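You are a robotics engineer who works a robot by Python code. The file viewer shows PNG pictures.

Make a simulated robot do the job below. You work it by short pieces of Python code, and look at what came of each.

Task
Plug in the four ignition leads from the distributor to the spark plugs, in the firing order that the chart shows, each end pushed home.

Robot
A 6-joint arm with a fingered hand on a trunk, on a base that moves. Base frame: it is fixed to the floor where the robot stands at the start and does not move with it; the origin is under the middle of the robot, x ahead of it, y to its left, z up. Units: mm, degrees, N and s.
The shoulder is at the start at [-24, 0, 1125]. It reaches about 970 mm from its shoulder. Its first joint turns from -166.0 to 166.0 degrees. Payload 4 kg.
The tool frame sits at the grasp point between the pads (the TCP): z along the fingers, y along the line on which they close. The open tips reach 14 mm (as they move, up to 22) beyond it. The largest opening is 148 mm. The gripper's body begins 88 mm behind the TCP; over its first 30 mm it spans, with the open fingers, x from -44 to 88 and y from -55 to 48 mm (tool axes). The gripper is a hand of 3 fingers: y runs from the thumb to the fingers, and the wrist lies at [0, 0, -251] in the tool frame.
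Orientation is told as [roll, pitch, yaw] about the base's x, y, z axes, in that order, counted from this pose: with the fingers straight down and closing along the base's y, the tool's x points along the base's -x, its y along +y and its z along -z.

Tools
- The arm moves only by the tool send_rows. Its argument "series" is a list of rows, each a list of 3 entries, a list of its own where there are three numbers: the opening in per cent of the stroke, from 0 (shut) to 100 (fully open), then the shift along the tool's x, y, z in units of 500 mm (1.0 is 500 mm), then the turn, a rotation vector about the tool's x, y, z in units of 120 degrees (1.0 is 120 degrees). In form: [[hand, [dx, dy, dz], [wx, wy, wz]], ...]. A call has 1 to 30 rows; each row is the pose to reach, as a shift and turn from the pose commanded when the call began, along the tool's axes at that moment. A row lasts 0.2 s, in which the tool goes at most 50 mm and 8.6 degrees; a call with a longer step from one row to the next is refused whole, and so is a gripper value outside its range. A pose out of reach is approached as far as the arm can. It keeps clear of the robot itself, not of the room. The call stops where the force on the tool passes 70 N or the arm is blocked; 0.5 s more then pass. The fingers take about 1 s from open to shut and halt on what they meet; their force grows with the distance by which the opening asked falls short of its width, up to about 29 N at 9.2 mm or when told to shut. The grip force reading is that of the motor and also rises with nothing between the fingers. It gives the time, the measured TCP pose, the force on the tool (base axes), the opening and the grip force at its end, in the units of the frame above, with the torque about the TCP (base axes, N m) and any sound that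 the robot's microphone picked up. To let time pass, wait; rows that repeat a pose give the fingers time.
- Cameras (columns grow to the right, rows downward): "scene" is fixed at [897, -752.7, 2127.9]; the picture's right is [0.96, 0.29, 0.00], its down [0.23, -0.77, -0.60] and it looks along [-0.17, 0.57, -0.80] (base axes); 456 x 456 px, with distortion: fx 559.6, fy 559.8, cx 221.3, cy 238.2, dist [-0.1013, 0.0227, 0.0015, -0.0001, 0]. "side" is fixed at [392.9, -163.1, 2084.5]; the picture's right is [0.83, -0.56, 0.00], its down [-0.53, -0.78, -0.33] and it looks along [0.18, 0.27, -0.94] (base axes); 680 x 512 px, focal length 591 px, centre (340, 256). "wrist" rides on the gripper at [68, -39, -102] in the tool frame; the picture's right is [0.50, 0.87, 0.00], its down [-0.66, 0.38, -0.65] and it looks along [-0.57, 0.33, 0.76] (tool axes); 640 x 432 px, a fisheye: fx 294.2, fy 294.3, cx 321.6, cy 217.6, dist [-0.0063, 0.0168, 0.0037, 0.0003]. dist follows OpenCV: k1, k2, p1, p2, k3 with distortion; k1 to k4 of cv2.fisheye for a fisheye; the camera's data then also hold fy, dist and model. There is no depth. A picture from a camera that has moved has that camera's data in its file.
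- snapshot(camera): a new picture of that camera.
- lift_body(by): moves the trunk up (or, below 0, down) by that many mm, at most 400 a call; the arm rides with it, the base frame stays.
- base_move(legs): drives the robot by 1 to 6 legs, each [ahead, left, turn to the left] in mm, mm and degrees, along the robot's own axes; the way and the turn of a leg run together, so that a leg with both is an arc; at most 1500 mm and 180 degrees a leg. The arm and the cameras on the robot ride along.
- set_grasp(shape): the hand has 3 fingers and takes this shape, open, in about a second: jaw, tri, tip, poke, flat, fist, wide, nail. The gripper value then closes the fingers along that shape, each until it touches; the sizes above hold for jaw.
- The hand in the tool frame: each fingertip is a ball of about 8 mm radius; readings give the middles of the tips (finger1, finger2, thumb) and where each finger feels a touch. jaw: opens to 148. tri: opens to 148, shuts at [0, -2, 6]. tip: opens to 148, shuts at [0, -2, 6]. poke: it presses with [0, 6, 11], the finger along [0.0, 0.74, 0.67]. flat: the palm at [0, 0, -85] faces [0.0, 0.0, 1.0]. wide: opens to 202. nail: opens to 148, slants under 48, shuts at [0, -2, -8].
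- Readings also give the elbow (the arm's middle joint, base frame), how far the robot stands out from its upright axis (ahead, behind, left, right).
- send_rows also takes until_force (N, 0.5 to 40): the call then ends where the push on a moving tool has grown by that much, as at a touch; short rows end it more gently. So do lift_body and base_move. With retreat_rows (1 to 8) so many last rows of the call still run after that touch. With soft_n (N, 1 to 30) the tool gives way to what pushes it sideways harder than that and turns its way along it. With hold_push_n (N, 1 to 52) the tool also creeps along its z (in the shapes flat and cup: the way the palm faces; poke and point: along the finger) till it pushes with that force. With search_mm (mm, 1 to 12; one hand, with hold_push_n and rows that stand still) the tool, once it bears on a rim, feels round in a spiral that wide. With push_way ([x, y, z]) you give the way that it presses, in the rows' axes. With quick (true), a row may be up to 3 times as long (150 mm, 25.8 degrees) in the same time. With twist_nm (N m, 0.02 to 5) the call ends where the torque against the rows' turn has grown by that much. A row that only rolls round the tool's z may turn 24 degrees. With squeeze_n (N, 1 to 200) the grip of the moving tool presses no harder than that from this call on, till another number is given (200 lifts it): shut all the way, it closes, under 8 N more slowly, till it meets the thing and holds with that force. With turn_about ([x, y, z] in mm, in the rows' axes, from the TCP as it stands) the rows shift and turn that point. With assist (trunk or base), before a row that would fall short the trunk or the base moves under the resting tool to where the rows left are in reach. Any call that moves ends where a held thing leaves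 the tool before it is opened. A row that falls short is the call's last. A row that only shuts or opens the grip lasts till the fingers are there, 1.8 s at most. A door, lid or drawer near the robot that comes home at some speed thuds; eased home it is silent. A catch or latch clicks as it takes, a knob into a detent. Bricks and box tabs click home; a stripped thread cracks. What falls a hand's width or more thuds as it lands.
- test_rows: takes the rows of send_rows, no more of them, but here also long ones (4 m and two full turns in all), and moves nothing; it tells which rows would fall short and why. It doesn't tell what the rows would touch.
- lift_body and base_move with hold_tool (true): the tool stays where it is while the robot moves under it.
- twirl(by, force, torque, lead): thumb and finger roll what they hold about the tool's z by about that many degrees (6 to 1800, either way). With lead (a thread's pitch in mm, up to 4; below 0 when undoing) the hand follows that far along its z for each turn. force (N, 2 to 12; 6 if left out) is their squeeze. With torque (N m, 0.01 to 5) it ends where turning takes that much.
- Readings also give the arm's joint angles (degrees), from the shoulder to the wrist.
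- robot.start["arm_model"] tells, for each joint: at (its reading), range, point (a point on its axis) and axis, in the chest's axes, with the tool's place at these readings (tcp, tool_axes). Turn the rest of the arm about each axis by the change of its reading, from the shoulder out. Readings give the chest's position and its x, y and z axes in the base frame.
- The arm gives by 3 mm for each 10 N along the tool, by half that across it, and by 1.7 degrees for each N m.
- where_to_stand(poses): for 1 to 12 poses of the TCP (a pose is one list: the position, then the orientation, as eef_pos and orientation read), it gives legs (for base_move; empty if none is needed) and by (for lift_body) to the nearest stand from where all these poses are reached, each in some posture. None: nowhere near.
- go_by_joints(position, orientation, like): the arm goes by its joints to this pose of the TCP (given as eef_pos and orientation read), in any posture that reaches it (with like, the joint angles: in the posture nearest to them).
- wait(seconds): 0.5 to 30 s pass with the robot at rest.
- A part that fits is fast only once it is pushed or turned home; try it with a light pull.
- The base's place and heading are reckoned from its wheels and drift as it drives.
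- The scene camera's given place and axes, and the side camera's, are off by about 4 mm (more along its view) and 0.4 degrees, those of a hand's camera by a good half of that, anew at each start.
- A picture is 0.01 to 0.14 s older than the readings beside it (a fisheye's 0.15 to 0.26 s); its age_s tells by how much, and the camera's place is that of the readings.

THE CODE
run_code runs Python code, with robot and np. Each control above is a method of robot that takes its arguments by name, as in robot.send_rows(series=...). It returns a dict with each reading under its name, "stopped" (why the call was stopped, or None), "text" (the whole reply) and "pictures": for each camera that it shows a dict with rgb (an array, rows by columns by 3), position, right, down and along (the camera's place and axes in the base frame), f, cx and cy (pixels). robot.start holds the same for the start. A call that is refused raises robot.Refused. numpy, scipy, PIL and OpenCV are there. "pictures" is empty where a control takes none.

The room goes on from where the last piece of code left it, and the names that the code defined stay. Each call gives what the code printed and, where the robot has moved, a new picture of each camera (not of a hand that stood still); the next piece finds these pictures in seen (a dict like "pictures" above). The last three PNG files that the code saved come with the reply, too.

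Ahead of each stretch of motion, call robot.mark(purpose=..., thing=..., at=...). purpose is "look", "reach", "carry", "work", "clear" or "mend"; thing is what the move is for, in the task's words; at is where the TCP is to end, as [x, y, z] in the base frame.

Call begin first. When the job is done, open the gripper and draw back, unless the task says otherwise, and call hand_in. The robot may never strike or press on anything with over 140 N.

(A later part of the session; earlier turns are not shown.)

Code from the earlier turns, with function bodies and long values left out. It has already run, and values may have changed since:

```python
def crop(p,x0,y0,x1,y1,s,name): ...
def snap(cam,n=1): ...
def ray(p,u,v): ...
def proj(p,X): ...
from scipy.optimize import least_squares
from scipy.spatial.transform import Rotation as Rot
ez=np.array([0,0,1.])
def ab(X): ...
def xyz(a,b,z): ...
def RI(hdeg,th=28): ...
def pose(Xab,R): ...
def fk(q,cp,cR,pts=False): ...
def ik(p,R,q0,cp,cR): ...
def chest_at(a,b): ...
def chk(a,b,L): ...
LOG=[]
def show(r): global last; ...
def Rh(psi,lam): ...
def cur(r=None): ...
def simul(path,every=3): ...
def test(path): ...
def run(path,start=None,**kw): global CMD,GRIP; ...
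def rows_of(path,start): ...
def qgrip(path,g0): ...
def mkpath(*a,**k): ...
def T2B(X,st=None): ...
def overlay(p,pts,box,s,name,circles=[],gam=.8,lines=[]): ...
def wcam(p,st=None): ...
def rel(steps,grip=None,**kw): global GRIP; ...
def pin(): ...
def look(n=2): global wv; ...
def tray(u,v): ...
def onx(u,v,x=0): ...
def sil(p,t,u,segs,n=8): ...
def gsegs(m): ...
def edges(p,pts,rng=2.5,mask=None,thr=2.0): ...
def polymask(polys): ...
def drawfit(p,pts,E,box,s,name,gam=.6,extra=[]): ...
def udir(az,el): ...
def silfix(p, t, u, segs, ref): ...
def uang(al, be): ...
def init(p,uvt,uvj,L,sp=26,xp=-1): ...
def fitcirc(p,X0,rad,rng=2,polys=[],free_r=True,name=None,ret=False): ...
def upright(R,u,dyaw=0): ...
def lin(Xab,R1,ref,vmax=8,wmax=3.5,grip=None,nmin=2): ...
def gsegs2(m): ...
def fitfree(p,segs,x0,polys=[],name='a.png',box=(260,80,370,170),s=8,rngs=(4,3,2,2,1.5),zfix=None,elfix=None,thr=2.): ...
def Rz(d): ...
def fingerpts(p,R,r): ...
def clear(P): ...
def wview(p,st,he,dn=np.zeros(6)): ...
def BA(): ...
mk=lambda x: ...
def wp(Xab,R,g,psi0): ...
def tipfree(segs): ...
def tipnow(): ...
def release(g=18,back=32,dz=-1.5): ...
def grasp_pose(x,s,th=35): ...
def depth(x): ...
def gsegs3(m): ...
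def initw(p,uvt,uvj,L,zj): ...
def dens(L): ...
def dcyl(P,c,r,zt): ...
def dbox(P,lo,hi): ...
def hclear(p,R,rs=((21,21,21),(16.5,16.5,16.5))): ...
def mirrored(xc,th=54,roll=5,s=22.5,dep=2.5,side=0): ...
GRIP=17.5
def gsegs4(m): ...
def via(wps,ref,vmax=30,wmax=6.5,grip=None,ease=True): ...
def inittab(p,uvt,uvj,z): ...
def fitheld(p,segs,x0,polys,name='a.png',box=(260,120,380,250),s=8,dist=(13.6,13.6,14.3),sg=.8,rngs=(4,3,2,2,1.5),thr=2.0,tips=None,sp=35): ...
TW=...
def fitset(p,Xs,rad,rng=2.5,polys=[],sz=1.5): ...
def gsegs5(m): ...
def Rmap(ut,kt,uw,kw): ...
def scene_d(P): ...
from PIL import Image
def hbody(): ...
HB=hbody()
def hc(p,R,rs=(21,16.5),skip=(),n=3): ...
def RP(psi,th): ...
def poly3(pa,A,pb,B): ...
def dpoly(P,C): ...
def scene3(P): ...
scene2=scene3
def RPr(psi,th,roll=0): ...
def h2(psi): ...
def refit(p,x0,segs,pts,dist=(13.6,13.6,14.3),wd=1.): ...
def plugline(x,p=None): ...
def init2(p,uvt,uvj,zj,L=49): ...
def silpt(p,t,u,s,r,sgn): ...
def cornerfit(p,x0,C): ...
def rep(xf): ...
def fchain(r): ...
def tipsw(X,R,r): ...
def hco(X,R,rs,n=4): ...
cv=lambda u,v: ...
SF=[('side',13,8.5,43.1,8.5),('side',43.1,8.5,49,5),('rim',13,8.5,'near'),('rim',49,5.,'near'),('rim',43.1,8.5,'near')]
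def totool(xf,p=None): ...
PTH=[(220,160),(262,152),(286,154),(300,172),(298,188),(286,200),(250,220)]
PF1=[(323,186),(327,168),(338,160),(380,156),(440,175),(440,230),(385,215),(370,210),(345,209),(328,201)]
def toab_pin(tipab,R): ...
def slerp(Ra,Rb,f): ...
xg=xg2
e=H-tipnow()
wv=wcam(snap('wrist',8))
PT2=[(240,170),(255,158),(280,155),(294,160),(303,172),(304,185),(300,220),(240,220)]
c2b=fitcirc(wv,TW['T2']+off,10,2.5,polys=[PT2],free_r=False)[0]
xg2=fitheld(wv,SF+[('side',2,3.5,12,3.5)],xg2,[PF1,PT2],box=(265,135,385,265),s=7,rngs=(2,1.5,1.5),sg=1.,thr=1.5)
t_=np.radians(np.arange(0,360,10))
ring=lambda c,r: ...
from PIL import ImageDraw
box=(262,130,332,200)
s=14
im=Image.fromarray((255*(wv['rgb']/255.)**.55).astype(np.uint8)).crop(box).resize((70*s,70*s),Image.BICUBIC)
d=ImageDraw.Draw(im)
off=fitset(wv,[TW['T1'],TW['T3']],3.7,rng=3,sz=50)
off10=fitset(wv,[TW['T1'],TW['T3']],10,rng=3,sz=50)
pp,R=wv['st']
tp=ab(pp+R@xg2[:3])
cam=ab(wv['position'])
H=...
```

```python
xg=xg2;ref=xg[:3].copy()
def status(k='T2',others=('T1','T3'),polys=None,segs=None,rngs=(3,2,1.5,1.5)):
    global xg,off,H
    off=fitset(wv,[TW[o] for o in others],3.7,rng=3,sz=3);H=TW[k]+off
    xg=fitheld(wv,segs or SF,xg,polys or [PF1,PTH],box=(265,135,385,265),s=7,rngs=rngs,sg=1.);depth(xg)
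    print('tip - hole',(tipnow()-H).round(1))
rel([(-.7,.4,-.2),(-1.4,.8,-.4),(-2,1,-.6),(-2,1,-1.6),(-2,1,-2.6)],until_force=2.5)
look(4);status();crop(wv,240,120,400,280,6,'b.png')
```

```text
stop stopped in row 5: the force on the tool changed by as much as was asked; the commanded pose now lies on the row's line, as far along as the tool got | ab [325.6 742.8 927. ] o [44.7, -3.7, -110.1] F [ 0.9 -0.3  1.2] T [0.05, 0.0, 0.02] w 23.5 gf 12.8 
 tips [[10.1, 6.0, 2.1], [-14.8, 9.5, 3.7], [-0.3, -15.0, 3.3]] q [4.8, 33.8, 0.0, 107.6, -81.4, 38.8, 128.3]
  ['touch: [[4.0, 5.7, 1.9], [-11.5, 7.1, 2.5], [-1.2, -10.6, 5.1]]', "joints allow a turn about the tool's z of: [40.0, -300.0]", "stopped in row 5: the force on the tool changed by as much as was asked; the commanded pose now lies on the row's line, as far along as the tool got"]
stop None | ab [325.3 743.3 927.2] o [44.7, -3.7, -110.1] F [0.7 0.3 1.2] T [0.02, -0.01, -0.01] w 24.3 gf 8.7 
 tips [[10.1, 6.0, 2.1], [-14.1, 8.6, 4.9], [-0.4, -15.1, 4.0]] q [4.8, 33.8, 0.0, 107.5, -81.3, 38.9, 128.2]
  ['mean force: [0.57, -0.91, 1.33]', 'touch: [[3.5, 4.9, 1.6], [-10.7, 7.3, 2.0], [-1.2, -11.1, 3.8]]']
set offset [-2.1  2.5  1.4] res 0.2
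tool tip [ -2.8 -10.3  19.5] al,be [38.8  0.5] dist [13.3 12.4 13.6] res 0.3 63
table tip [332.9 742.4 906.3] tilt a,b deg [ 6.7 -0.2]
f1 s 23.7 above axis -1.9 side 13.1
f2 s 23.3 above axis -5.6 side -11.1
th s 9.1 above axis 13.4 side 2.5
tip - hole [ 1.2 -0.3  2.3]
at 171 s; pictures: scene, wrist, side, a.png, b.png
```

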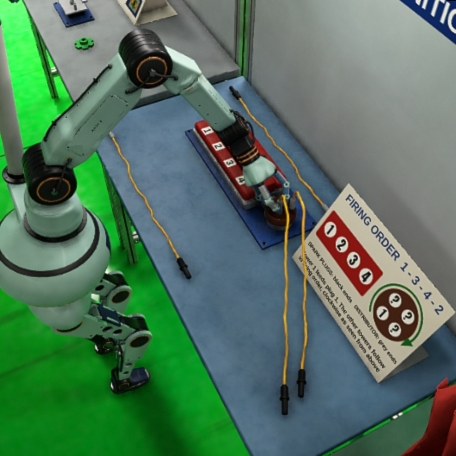

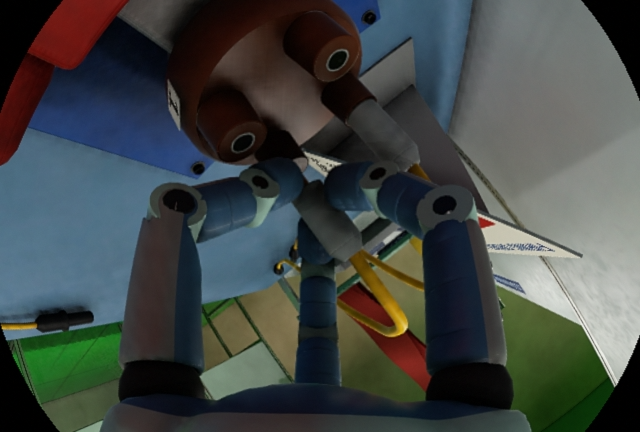

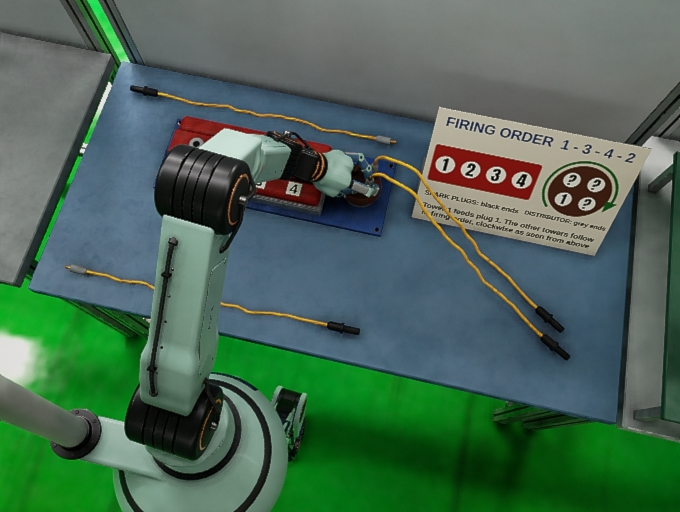

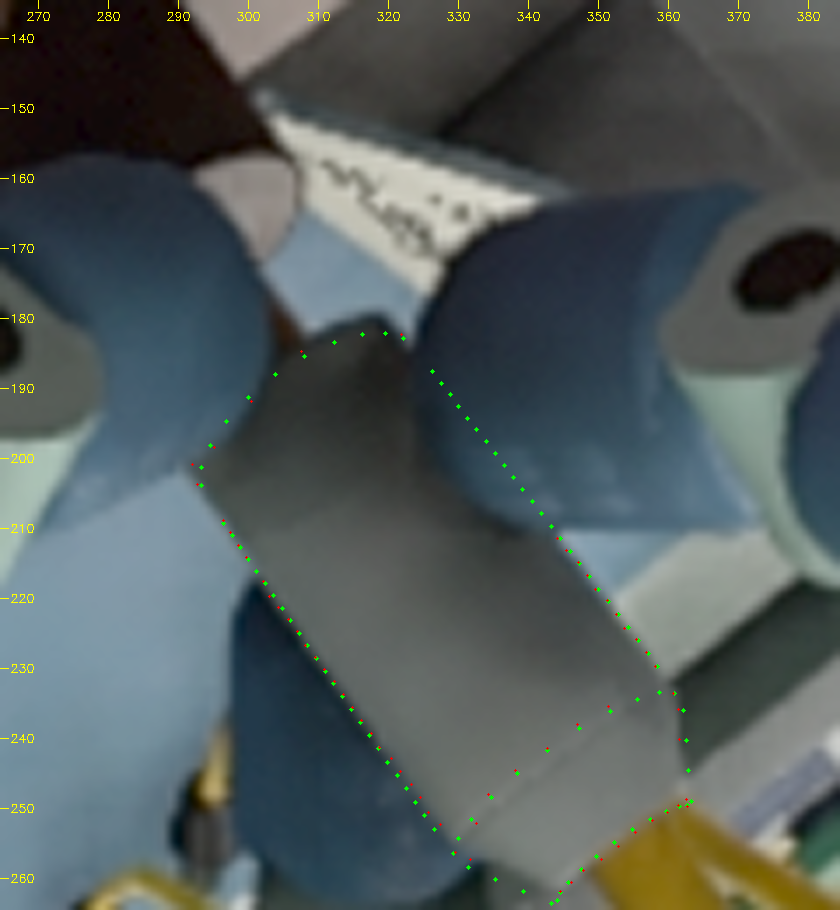

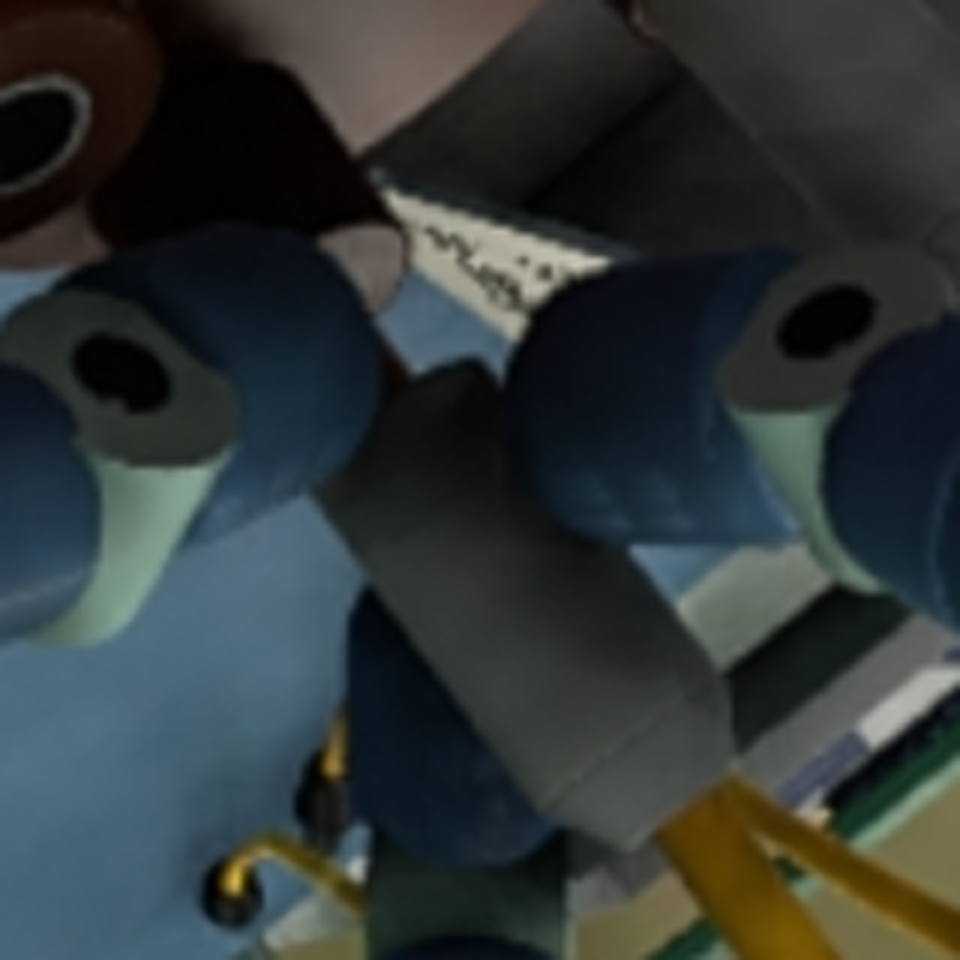

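```python
pp,R=cur();pv=xg[:3]-23.5*uang(*xg[3:5])
c=[R@Rot.from_rotvec([np.radians(s*21),0,0]).as_matrix() for s in(1,-1)];R1=min(c,key=lambda M:M[2,2])
Xp=ab(pp+R@pv);n=10
path=[]
for i in range(1,n+1):
    Ri=slerp(R,R1,i/n);path.append((GRIP,xyz(*Xp)-Ri@pv,Ri))
print([c[:2] for c in hc(path[-1][1]-xyz(*off),R1,(14,),n=4)])
r=run(path,hold_push_n=1.5,push_way=[float(v) for v in R.T@-ez])
look(4);crop(wv,240,120,400,280,6,'b.png')
print(r['text'][-400:])
```

```text
[('bootT4', 1.8), ('cordB', 6.5), ('T2', 8.0), ('T1', 12.4)]
stop None | ab [325.6 743.1 927.2] o [23.8, -3.6, -110.2] F [ 1.2  0.9 -0.3] T [0.08, 0.06, -0.01] w 24.2 gf 9.0 
 tips [[10.1, 6.0, 2.1], [-14.1, 8.6, 4.9], [-0.4, -15.1, 4.0]] q [11.6, 32.9, 0.0, 97.4, -35.1, 35.2, 79.7]
  ['touch: [[4.9, 5.1, 0.7], [-10.3, 7.0, 2.2], [-1.1, -11.0, 4.7]]', "joints allow a turn about the tool's z of: [90.0, -250.0]"]
stop None | ab [325.8 743.  927.2] o [23.9, -3.6, -110.2] F [ 0.   0.8 -0.1] T [0.02, 0.02, -0.02] w 24.2 gf 9.4 
 tips [[10.1, 6.0, 2.1], [-14.1, 8.6, 4.9], [-0.4, -15.1, 4.0]] q [11.6, 32.9, 0.0, 97.4, -35.1, 35.2, 79.7]
  ['mean force: [-0.34, -0.31, -0.31]', 'touch: [[4.6, 5.3, 0.6], [-9.4, 7.4, 2.1], [-0.5, -11.1, 4.7]]']
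int angles: [11.6, 32.9, 0.0, 97.4, -35.1, 35.2, 79.7]
elbow: [450.1, 184.6, 1384.3]
joints allow a turn about the tool's z of: [90.0, -250.0]
trunk travel left (down, up): [-275.0, 42.0]
robot x, y, heading: [244.7, 50.5, 44.2]
stands out: [583.0, 278.0, 368.0, 260.0]
chest position: [202.3, 12.5, 1128.8]
chest axes: [[0.7145, 0.687, -0.1323], [-0.6931, 0.7209, -0.0001], [0.0953, 0.0917, 0.9912]]
at 174 s; pictures: scene, wrist, side, b.png
```

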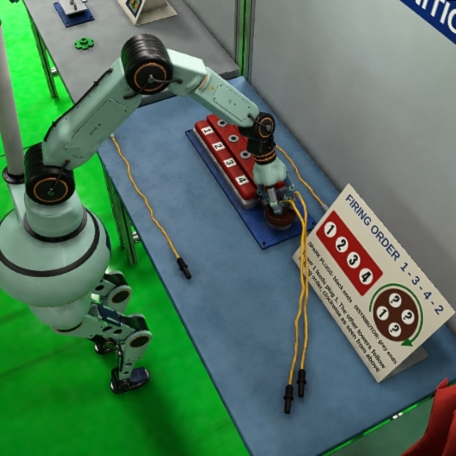

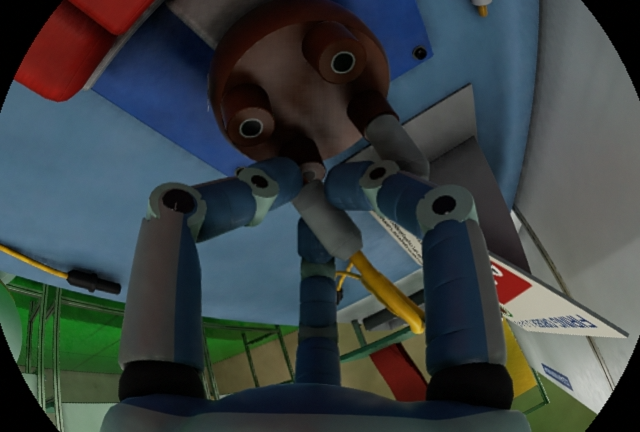

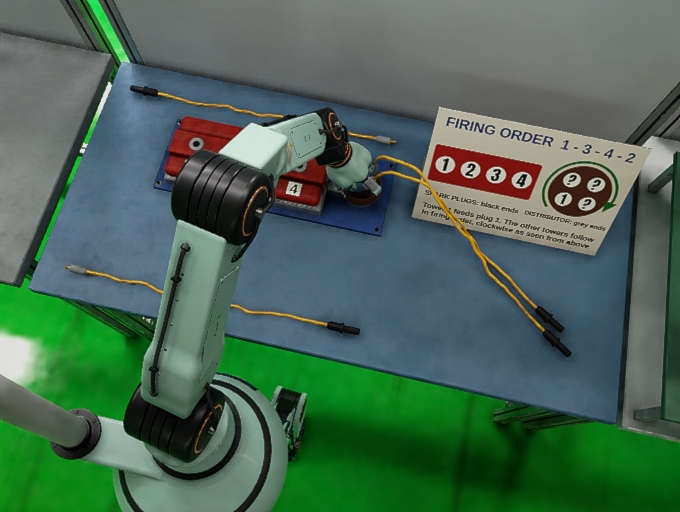

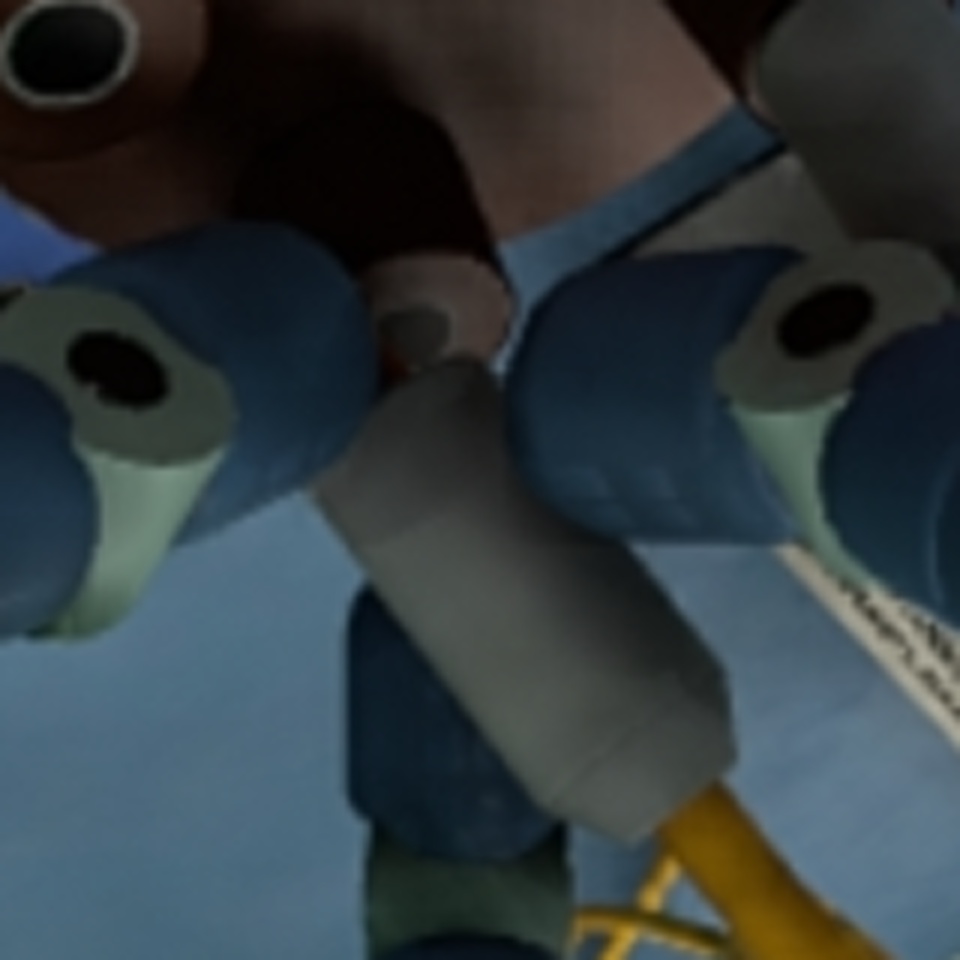

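```python
wv=wcam(snap('wrist',8))
def fit2(p,segs,x0,polys,tch,name='a.png',box=(275,150,385,275),s=8,rngs=(3,2,1.5,1.5),thr=1.5,edge=False,rr=(8.0,8.0,8.1),w=1.6,wseg=None):
    pp,R=p['st'];x=np.array(x0,float);mask=polymask(polys);tch=np.array(tch)
    mk=lambda x:sil(p,pp+R@x[:3],R@uang(*x[3:5]),segs)
    def dd(x):
        u=uang(*x[3:5]);d=tch-x[:3];return np.linalg.norm(d-np.outer(d@u,u),axis=1),-d@u
    for rg in rngs:
        M=mk(x);E=edges(p,M,rg,mask,thr);ws=np.array([1. if wseg is None else wseg[M[i][2]] for i,e,nn in E])
        def f(x):
            A=proj(p,[a[0] for a in mk(x)]);r=np.array([(A[i]-e)@nn for i,e,nn in E])
            r=np.sign(r)*np.sqrt(np.log1p((r/.5)**2))*.5*ws;d,s_=dd(x)
            return np.r_[r,(d-rr)*w,(s_[2]-13.3)*w if edge else 0]
        x=least_squares(f,x).x
    drawfit(p,mk(x),E,box,s,name);u=uang(*x[3:5])
    print('tool tip',x[:3],'al,be',x[3:5],'touch r,s',*dd(x),'res',round(float(np.median(abs(f(x)))),2),len(E))
    print('table tip',ab(pp+R@x[:3]),'tilt a,b deg',np.degrees(ab(R@u)[:2]))
    return x
tch=np.mean([r['touch'] for r in LOG[-4:]],0);print(tch)
off=fitset(wv,[TW['T1'],TW['T3']],3.7,rng=3,sz=3);H=TW['T2']+off;print(H,fitcirc(wv,H,10,2,polys=[PT2,PF1,[(300,182),(322,178),(360,240),(330,260)]],free_r=False)[0],fitcirc(wv,H,3.7,2,polys=[PT2,[(300,182),(322,178),(360,240),(330,260)]],free_r=False)[0])
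xa=fit2(wv,SF,xg2,[PF1,PTH],tch,edge=False,name='b.png')
xb=fit2(wv,SF,xg2,[PF1,PTH],tch,edge=True,wseg=[1,1,2,1,1])
```

```text
[[  4.2   5.2   1.2]
 [-10.5   7.2   2.2]
 [ -1.  -11.    4.6]]
set offset [-0.6  1.9  1.2] res 0.3
[333.2 742.1 903.8] [333.4 742.3 903.8] [333.3 742.2 903.8]
tool tip [ -0.2 -14.4  17.5] al,be [49.9  7.1] touch r,s [7.5 7.3 7.7] [24.8 27.5 11. ] res 0.21 72
table tip [321.  738.9 905.4] tilt a,b deg [-24.   -7.7]
tool tip [ -0.7 -14.1  18.2] al,be [48.   5.7] touch r,s [7.4 7.5 8. ] [25.2 27.4 11.5] res 0.18 66
table tip [321.7 738.6 904.9] tilt a,b deg [-21.9  -8.4]
at 174 s; pictures: b.png, a.png
```

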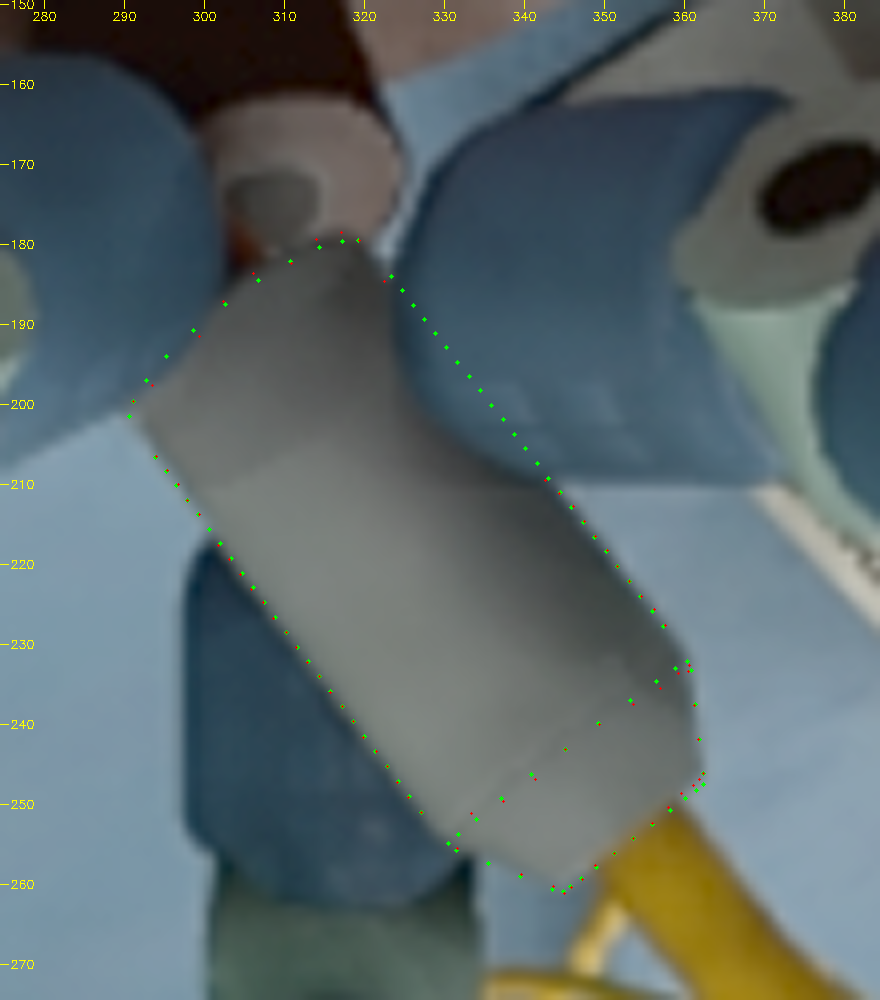

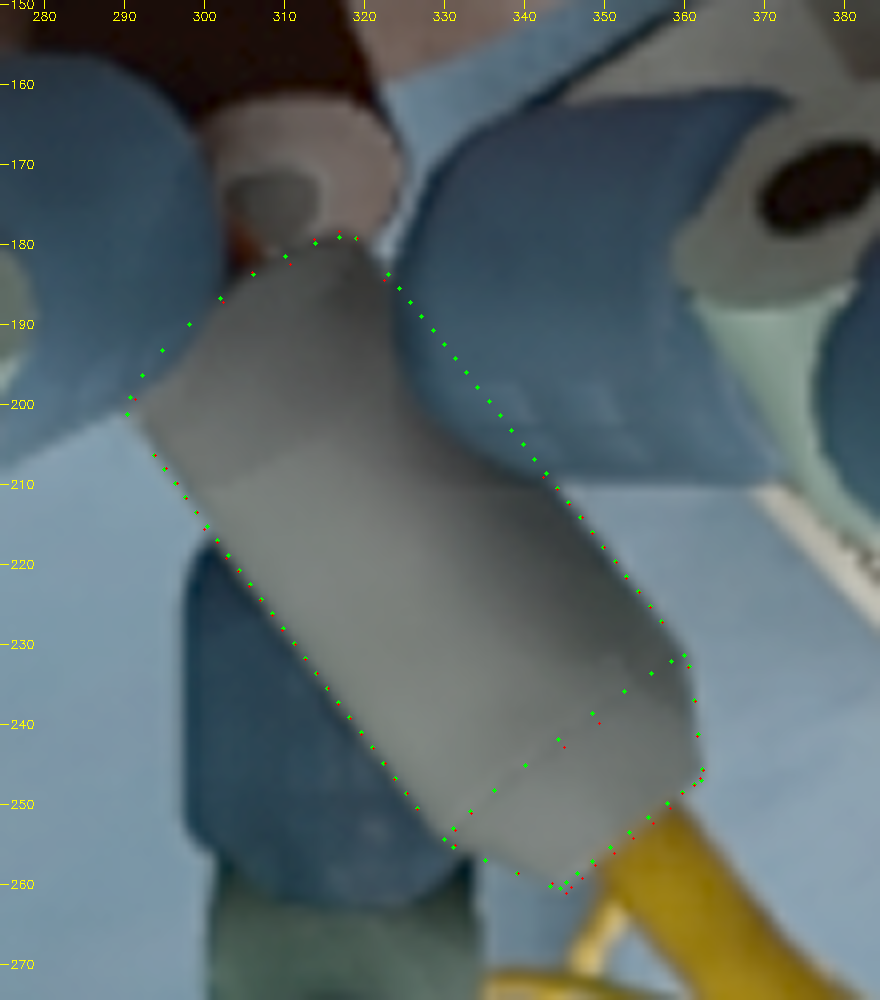

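```python
xg=(xa+xb)/2;ref=xg[:3].copy();pp,R=cur();T1v=TW['T1']+off
S0=np.r_[T1v[:2]+18*h2(27),T1v[2]]
for X in(S0+[0,0,3],S0+[0,0,-3],np.r_[S0[:2]-16*h2(27),S0[2]-3]):print([c[:2] for c in hc(xyz(*(X-off))-R@ref,R,(14.5,),n=3)])
t0=tipnow()
robot.mark(purpose='mend',thing='grey end of the second lead',at=[float(v) for v in xyz(*S0)-R@ref])
run(via([(t0+[-5,3,3],R),(S0+[0,0,3],R)],ref,vmax=8,ease=False))
rel([(0,0,-1.5),(0,0,-3),(0,0,-4.5),(0,0,-6),(0,0,-7.5)],until_force=2);print('tip',tipnow()-T1v)
d=-h2(27)
rel([(*(d*k),.4) for k in(2,4,6,8,10,12,14,16,16,16,16)],until_force=9);print('tip',tipnow()-T1v)
look(6);crop(wv,240,120,400,280,6,'b.png')
```

```text
[('T1', 5.5), ('bootT4', 8.7), ('cordB', 13.8)]
[('T1', -0.5), ('bootT4', 8.7), ('T2', 10.4)]
[('T1', -0.5), ('T3', 13.2), ('T2', 14.6)]
stop None | ab [309.2 753.3 929.2] o [23.9, -3.6, -110.2] F [ 0.5  0.2 -0.4] T [0.03, 0.03, -0.03] w 23.5 gf 8.5 
 tips [[10.1, 6.0, 2.1], [-14.3, 8.3, 4.3], [-0.4, -15.1, 4.0]] q [9.8, 33.6, 0.0, 95.4, -34.6, 37.1, 80.5]
  ['touch: [[3.9, 5.1, 1.3], [-10.3, 7.3, 2.7], [-1.3, -11.0, 6.1]]', "joints allow a turn about the tool's z of: [90.0, -250.0]"]
stop None | ab [309.7 754.9 922.2] o [23.9, -3.6, -110.2] F [ 0.1 -0.1  1.9] T [0.02, 0.02, -0.02] w 22.3 gf 9.1 
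 tips [[10.1, 6.0, 2.1], [-14.7, 9.3, 4.6], [-0.4, -15.1, 4.0]] q [9.7, 34.4, 0.0, 95.5, -35.1, 36.4, 81.3]
  ['touch: [[3.9, 4.7, 1.2], [-10.4, 6.9, 2.3], [-0.9, -14.0, 5.9]]', "joints allow a turn about the tool's z of: [90.0, -250.0]"]
tip [16.2  8.8 -3.6]
stop None | ab [296.5 748.1 924.9] o [24.1, -3.5, -110.1] F [4.8 2.4 5. ] T [-0.01, -0.09, 0.03] w 23.4 gf 13.1 
 tips [[8.7, 7.7, 0.8], [-13.9, 9.7, 5.3], [0.3, -13.8, 3.0]] q [8.3, 33.2, 0.0, 97.4, -36.6, 36.3, 83.9]
  ['mean force: [6.16, -2.64, 5.29]', 'touch: [[4.2, 7.0, 2.3], [-10.9, 7.7, 2.9], [-1.3, -7.7, 4.9]]', "joints allow a turn about the tool's z of: [90.0, -250.0]"]
tip [ 3.   2.1 -1. ]
stop None | ab [295.5 748.3 922.8] o [24.0, -3.5, -110.1] F [2.1 2.  0.4] T [0.06, -0.06, 0.0] w 22.6 gf 12.8 
 tips [[8.9, 4.8, 1.3], [-14.0, 8.5, 5.0], [0.3, -14.6, 2.8]] q [8.3, 33.3, 0.0, 97.5, -36.5, 36.2, 83.9]
  ['mean force: [3.76, -1.51, 3.08]', 'touch: [[3.0, 3.6, 2.4], [-9.8, 5.7, 3.6], [-0.8, -8.7, 6.6]]']
at 185 s; pictures: scene, wrist, side, b.png
```

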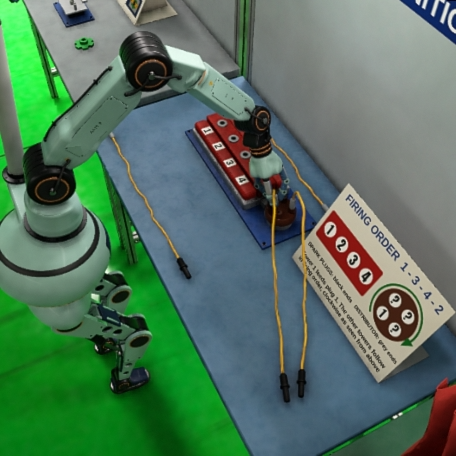

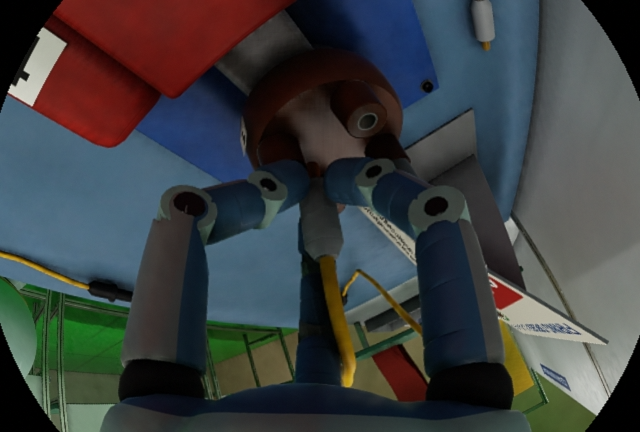

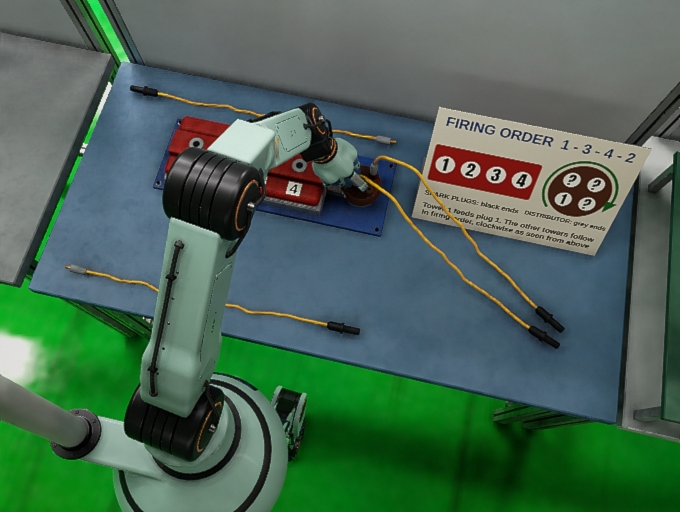

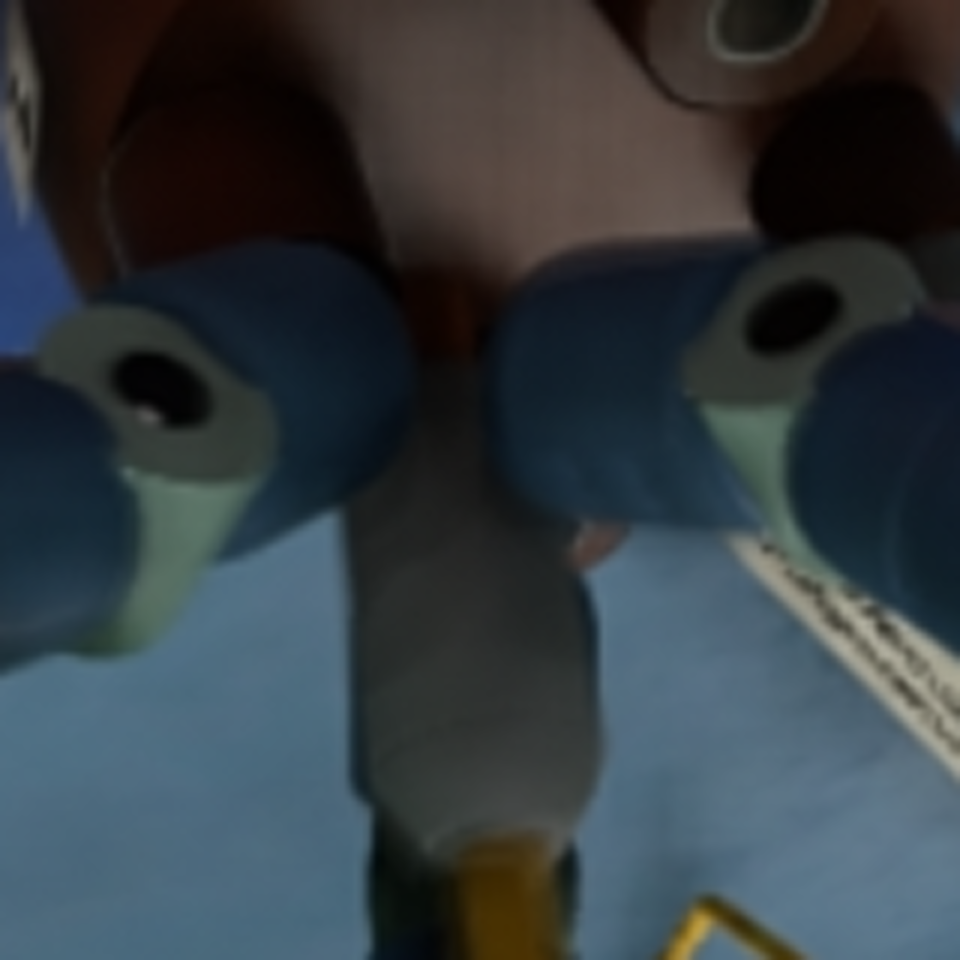

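```python
off=fitset(wv,[TW['T3']],3.7,rng=3,sz=1.5);print(off)
cv=lambda u,v:(240+u/6-.5,120+v/6-.5)
PTH2=[cv(*q) for q in[(0,290),(280,235),(370,255),(418,330),(418,410),(380,485),(340,520),(200,590),(0,700)]]
PF12=[cv(*q) for q in[(478,350),(500,290),(570,240),(900,230),(960,300),(960,640),(730,540),(570,528),(500,480)]]
tch=np.mean([r['touch'] for r in LOG[-1:]],0)
SG2=[('side',1,3.5,12,3.5),('side',13,8.5,43.1,8.5),('side',43.1,8.5,49,5),('rim',13,8.5,'near'),('rim',49,5.,'near'),('rim',43.1,8.5,'near')]
for al,be in((5,0),(15,15),(20,25)):
    u=uang(al,be);x0=np.r_[np.array([-3,2,3.])+24*u,al,be]
    pp,R=wv['st']
    pts=[(43.1,8.5,1,cv(603,745)),(43.1,8.5,-1,cv(368,770)),(49,5,1,cv(572,850)),(49,5,-1,cv(425,865))]
    def f(x):
        t=pp+R@x[:3];u=R@uang(*x[3:5]);best=None
        for sg in(1,-1):
            r=(proj(wv,[silpt(wv,t,u,s,r_,sg*k) for s,r_,k,uv in pts])-np.array([c[3] for c in pts]))
            if best is None or (r**2).sum()<(best**2).sum():best=r
        uu=uang(*x[3:5]);d=tch-x[:3];dd=np.linalg.norm(d-np.outer(d@uu,uu),axis=1)
        return np.r_[best[:,0],best[:,1]*.3,dd-7.8,(proj(wv,[t-13*u])[0]-cv(452,400))*[1,.3]]
    x0=least_squares(f,x0).x;print('init',x0.round(1))
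x=fit2(wv,SG2,x0,[PTH2,PF12],tch,rngs=(3,2,1.5),box=(270,150,370,275),thr=1.0)
im=Image.fromarray((255*(wv['rgb']/255.)**.5).astype(np.uint8)).crop((270,140,370,275)).resize((800,1080),Image.BICUBIC);im.save('b.png')
```

```text
set offset [0.9 2.7 0. ] res 0.0
[0.9 2.7 0. ]
init [-1.6 -8.5 23.8 20.7  8.5]
init [-1.6 -8.5 23.8 20.7  8.5]
init [-1.6 -8.5 23.8 20.7  8.5]
tool tip [ 0.2 -5.7 24.1] al,be [16.9  9.9] touch r,s [7.3 7.7 8.1] [22.7 24.4 15.8] res 0.21 38
table tip [300.2 749.2 898.5] tilt a,b deg [3.3 8.9]
at 185 s; pictures: a.png, b.png
```

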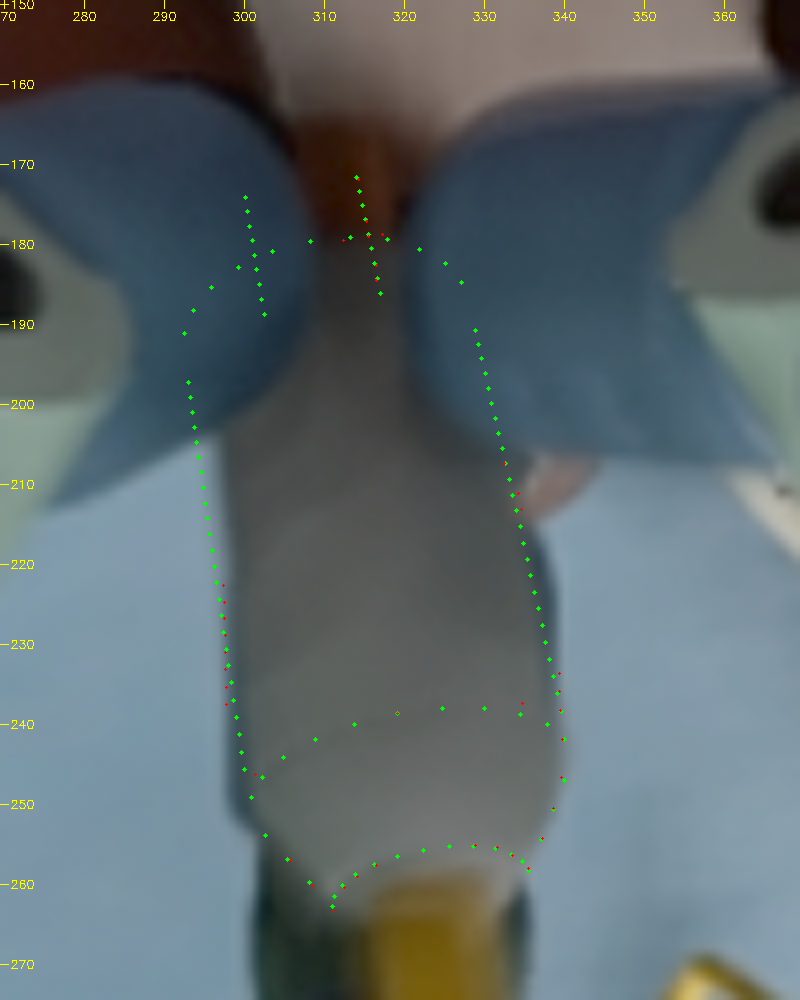

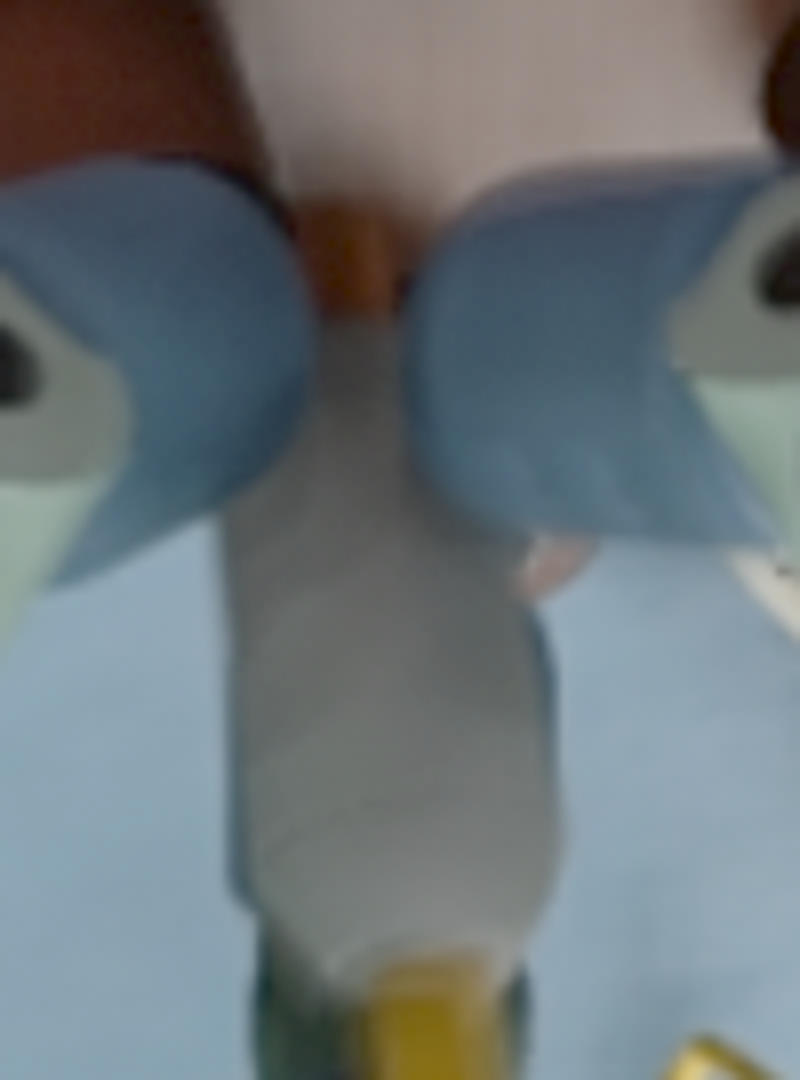

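```python
xg=np.array([1.2,-5.,24.1,15.,12.5]);ref=xg[:3].copy();pp,R=cur()
for dy in(0,10,20,30,40):
    R1=upright(R,uang(*xg[3:5]),dy);p=xyz(*(TW['T2']+[0,0,-11]))-R1@ref
    Q=np.vstack([fchain((11,16,14.5)),HB]);P=ab(p+Q[:,:3]@R1.T);D={k:round(float((d-Q[:,3]).min()),1) for k,d in scene2(P).items()}
    q,e=ik(p,R1,np.array(last['joint angles']),np.array(last['chest position']),np.array(last['chest axes']).T)
    print(dy,sorted(D.items(),key=lambda t:t[1])[:4],q.round())
```

```text
0 [('bootT4', -5.9), ('cordB', -0.9), ('T2', -0.8), ('T1', 6.3)] [ 13.  40.   0.  84. -23.  51.  64.]
10 [('T2', -0.8), ('bootT4', 1.5), ('cordB', 6.5), ('T1', 9.2)] [ 13.  38.   0.  88. -25.  45.  56.]
20 [('T2', -0.8), ('bootT4', 6.4), ('cap', 12.1), ('cordB', 13.1)] [ 13.  36.   0.  92. -26.  40.  47.]
30 [('T2', -0.8), ('bootT4', 11.2), ('cap', 12.1), ('T4', 15.2)] [ 14.  34.   0.  95. -26.  35.  38.]
40 [('T2', -0.8), ('cap', 12.1), ('bootT4', 16.1), ('T1', 16.8)] [ 15.  33.   0.  98. -25.  30.  27.]
at 185 s; pictures: none, as the robot has not moved
```

```python
R1=upright(R,uang(*xg[3:5]),20);t0=tipnow();H=TW['T2']+[-.8,2,1.2]
path=via([(t0+[2.5,1,5],R),(t0+[8,-1,16],slerp(R,R1,.4)),(H+[0,0,10],R1)],ref,vmax=9,wmax=5)
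print([hc(p,Ri,(14,),n=1)[0][:2] for g,p,Ri in path])
robot.mark(purpose='carry',thing='grey end of the second lead to the tower for plug 2',at=[float(v) for v in path[-1][1]])
run(path);look(8)
im=Image.fromarray((255*(wv['rgb']/255.)**.6).astype(np.uint8)).crop((260,110,380,275)).resize((840,1155),Image.BICUBIC);im.save('b.png')
```

```text
[('T1', 3.6), ('T1', 10.5), ('T1', 16.7), ('bootT4', 17.3), ('bootT4', 13.9), ('bootT4', 9.6), ('bootT4', 6.4), ('bootT4', 5.0)]
stop None | ab [328.8 743.2 937. ] o [14.8, -12.6, -89.0] F [-0.   0.3  0.2] T [0.01, 0.02, 0.0] w 11.0 gf 1.0 
 tips [[12.8, 7.3, 7.7], [-15.2, 8.3, 7.3], [-0.1, -14.1, 5.7]] q [13.1, 34.1, 0.0, 91.3, -24.4, 42.9, 45.5]
  ['touch: [[7.9, 3.6, 8.0], [-9.2, 6.3, 4.4], [0.4, -7.7, 8.2]]', "joints allow a turn about the tool's z of: [120.0, -210.0]"]
stop None | ab [328.7 743.2 937.1] o [14.8, -12.6, -89.0] F [ 0.2  0.1 -1.6] T [0.03, 0.03, -0.01] w 10.9 gf 0.8 
 tips [[13.8, 7.4, 7.0], [-15.2, 8.3, 7.3], [-0.1, -14.1, 5.7]] q [13.1, 34.1, 0.0, 91.3, -24.4, 42.9, 45.6]
  ['mean force: [-0.08, -0.05, -0.39]', 'touch: [[8.3, 3.7, 7.9], [-9.7, 7.1, 4.2], [1.9, -7.9, 7.9]]']
at 194 s; pictures: scene, wrist, side, b.png
```

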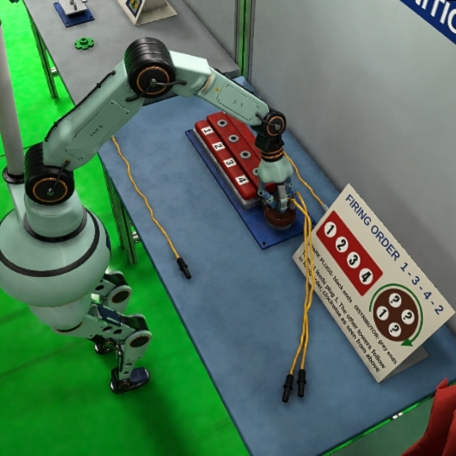

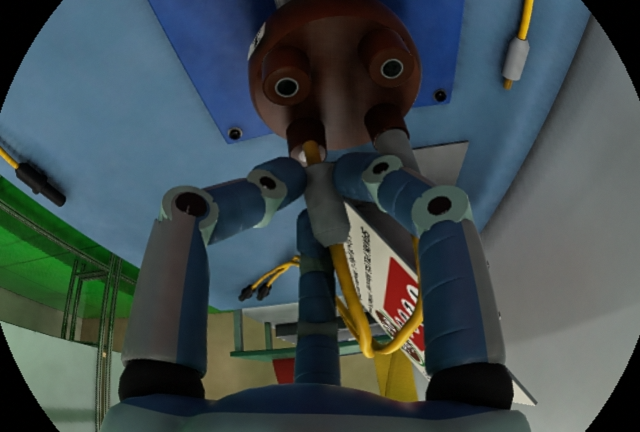

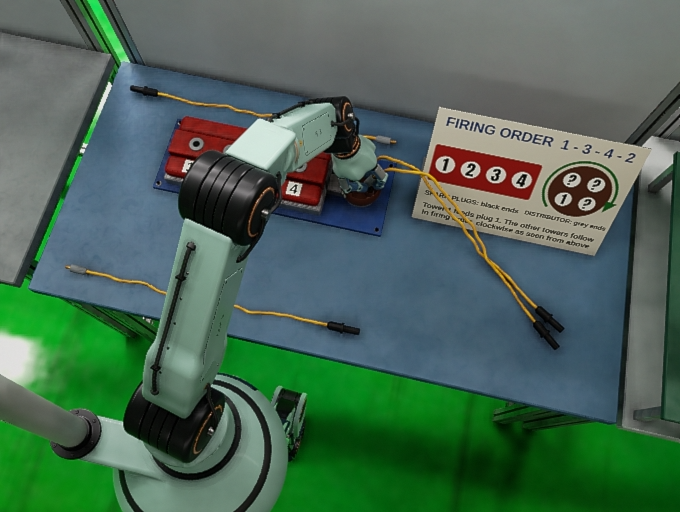

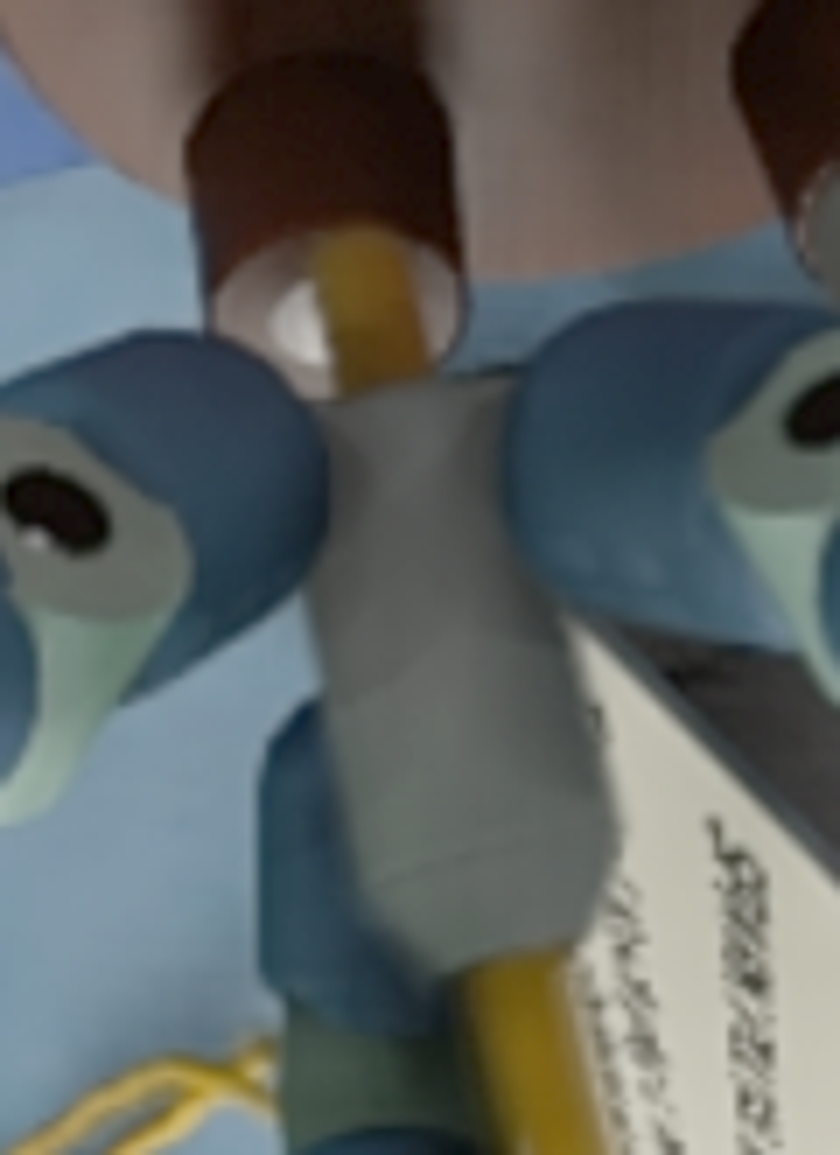

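```python
rel([(0,0,0)],grip=5,squeeze_n=15);look(4)
im=Image.fromarray((255*(wv['rgb']/255.)**.6).astype(np.uint8)).crop((260,110,380,275)).resize((840,1155),Image.BICUBIC);im.save('b.png')
```

```text
stop None | ab [328.7 743.2 937.1] o [14.8, -12.6, -89.0] F [ 0.6 -0.   0.4] T [0.02, 0.02, 0.02] w 12.6 gf 10.7 
 tips [[12.4, 8.4, 7.4], [-12.8, 6.1, 6.1], [0.2, -13.3, 4.7]] q [13.1, 34.1, 0.0, 91.3, -24.4, 42.9, 45.6]
  ['mean force: [-0.02, 0.41, 0.06]', 'touch: [[9.3, 4.9, 7.0], [-8.4, 6.4, 3.1], [1.9, -8.0, 7.3]]', "joints allow a turn about the tool's z of: [120.0, -210.0]"]
stop None | ab [328.7 743.2 937.1] o [14.8, -12.6, -89.0] F [-0.6  0.3 -0.6] T [0.03, 0.04, 0.0] w 11.0 gf 8.2 
 tips [[13.6, 6.9, 7.4], [-12.2, 6.3, 6.1], [0.4, -12.1, 6.3]] q [13.1, 34.1, 0.0, 91.3, -24.4, 42.9, 45.6]
  ['mean force: [-0.08, -0.23, -0.22]', 'touch: [[10.5, 4.8, 7.7], [-8.0, 6.0, 4.0], [2.0, -8.1, 8.1]]']
at 201 s; pictures: scene, wrist, side, b.png
```

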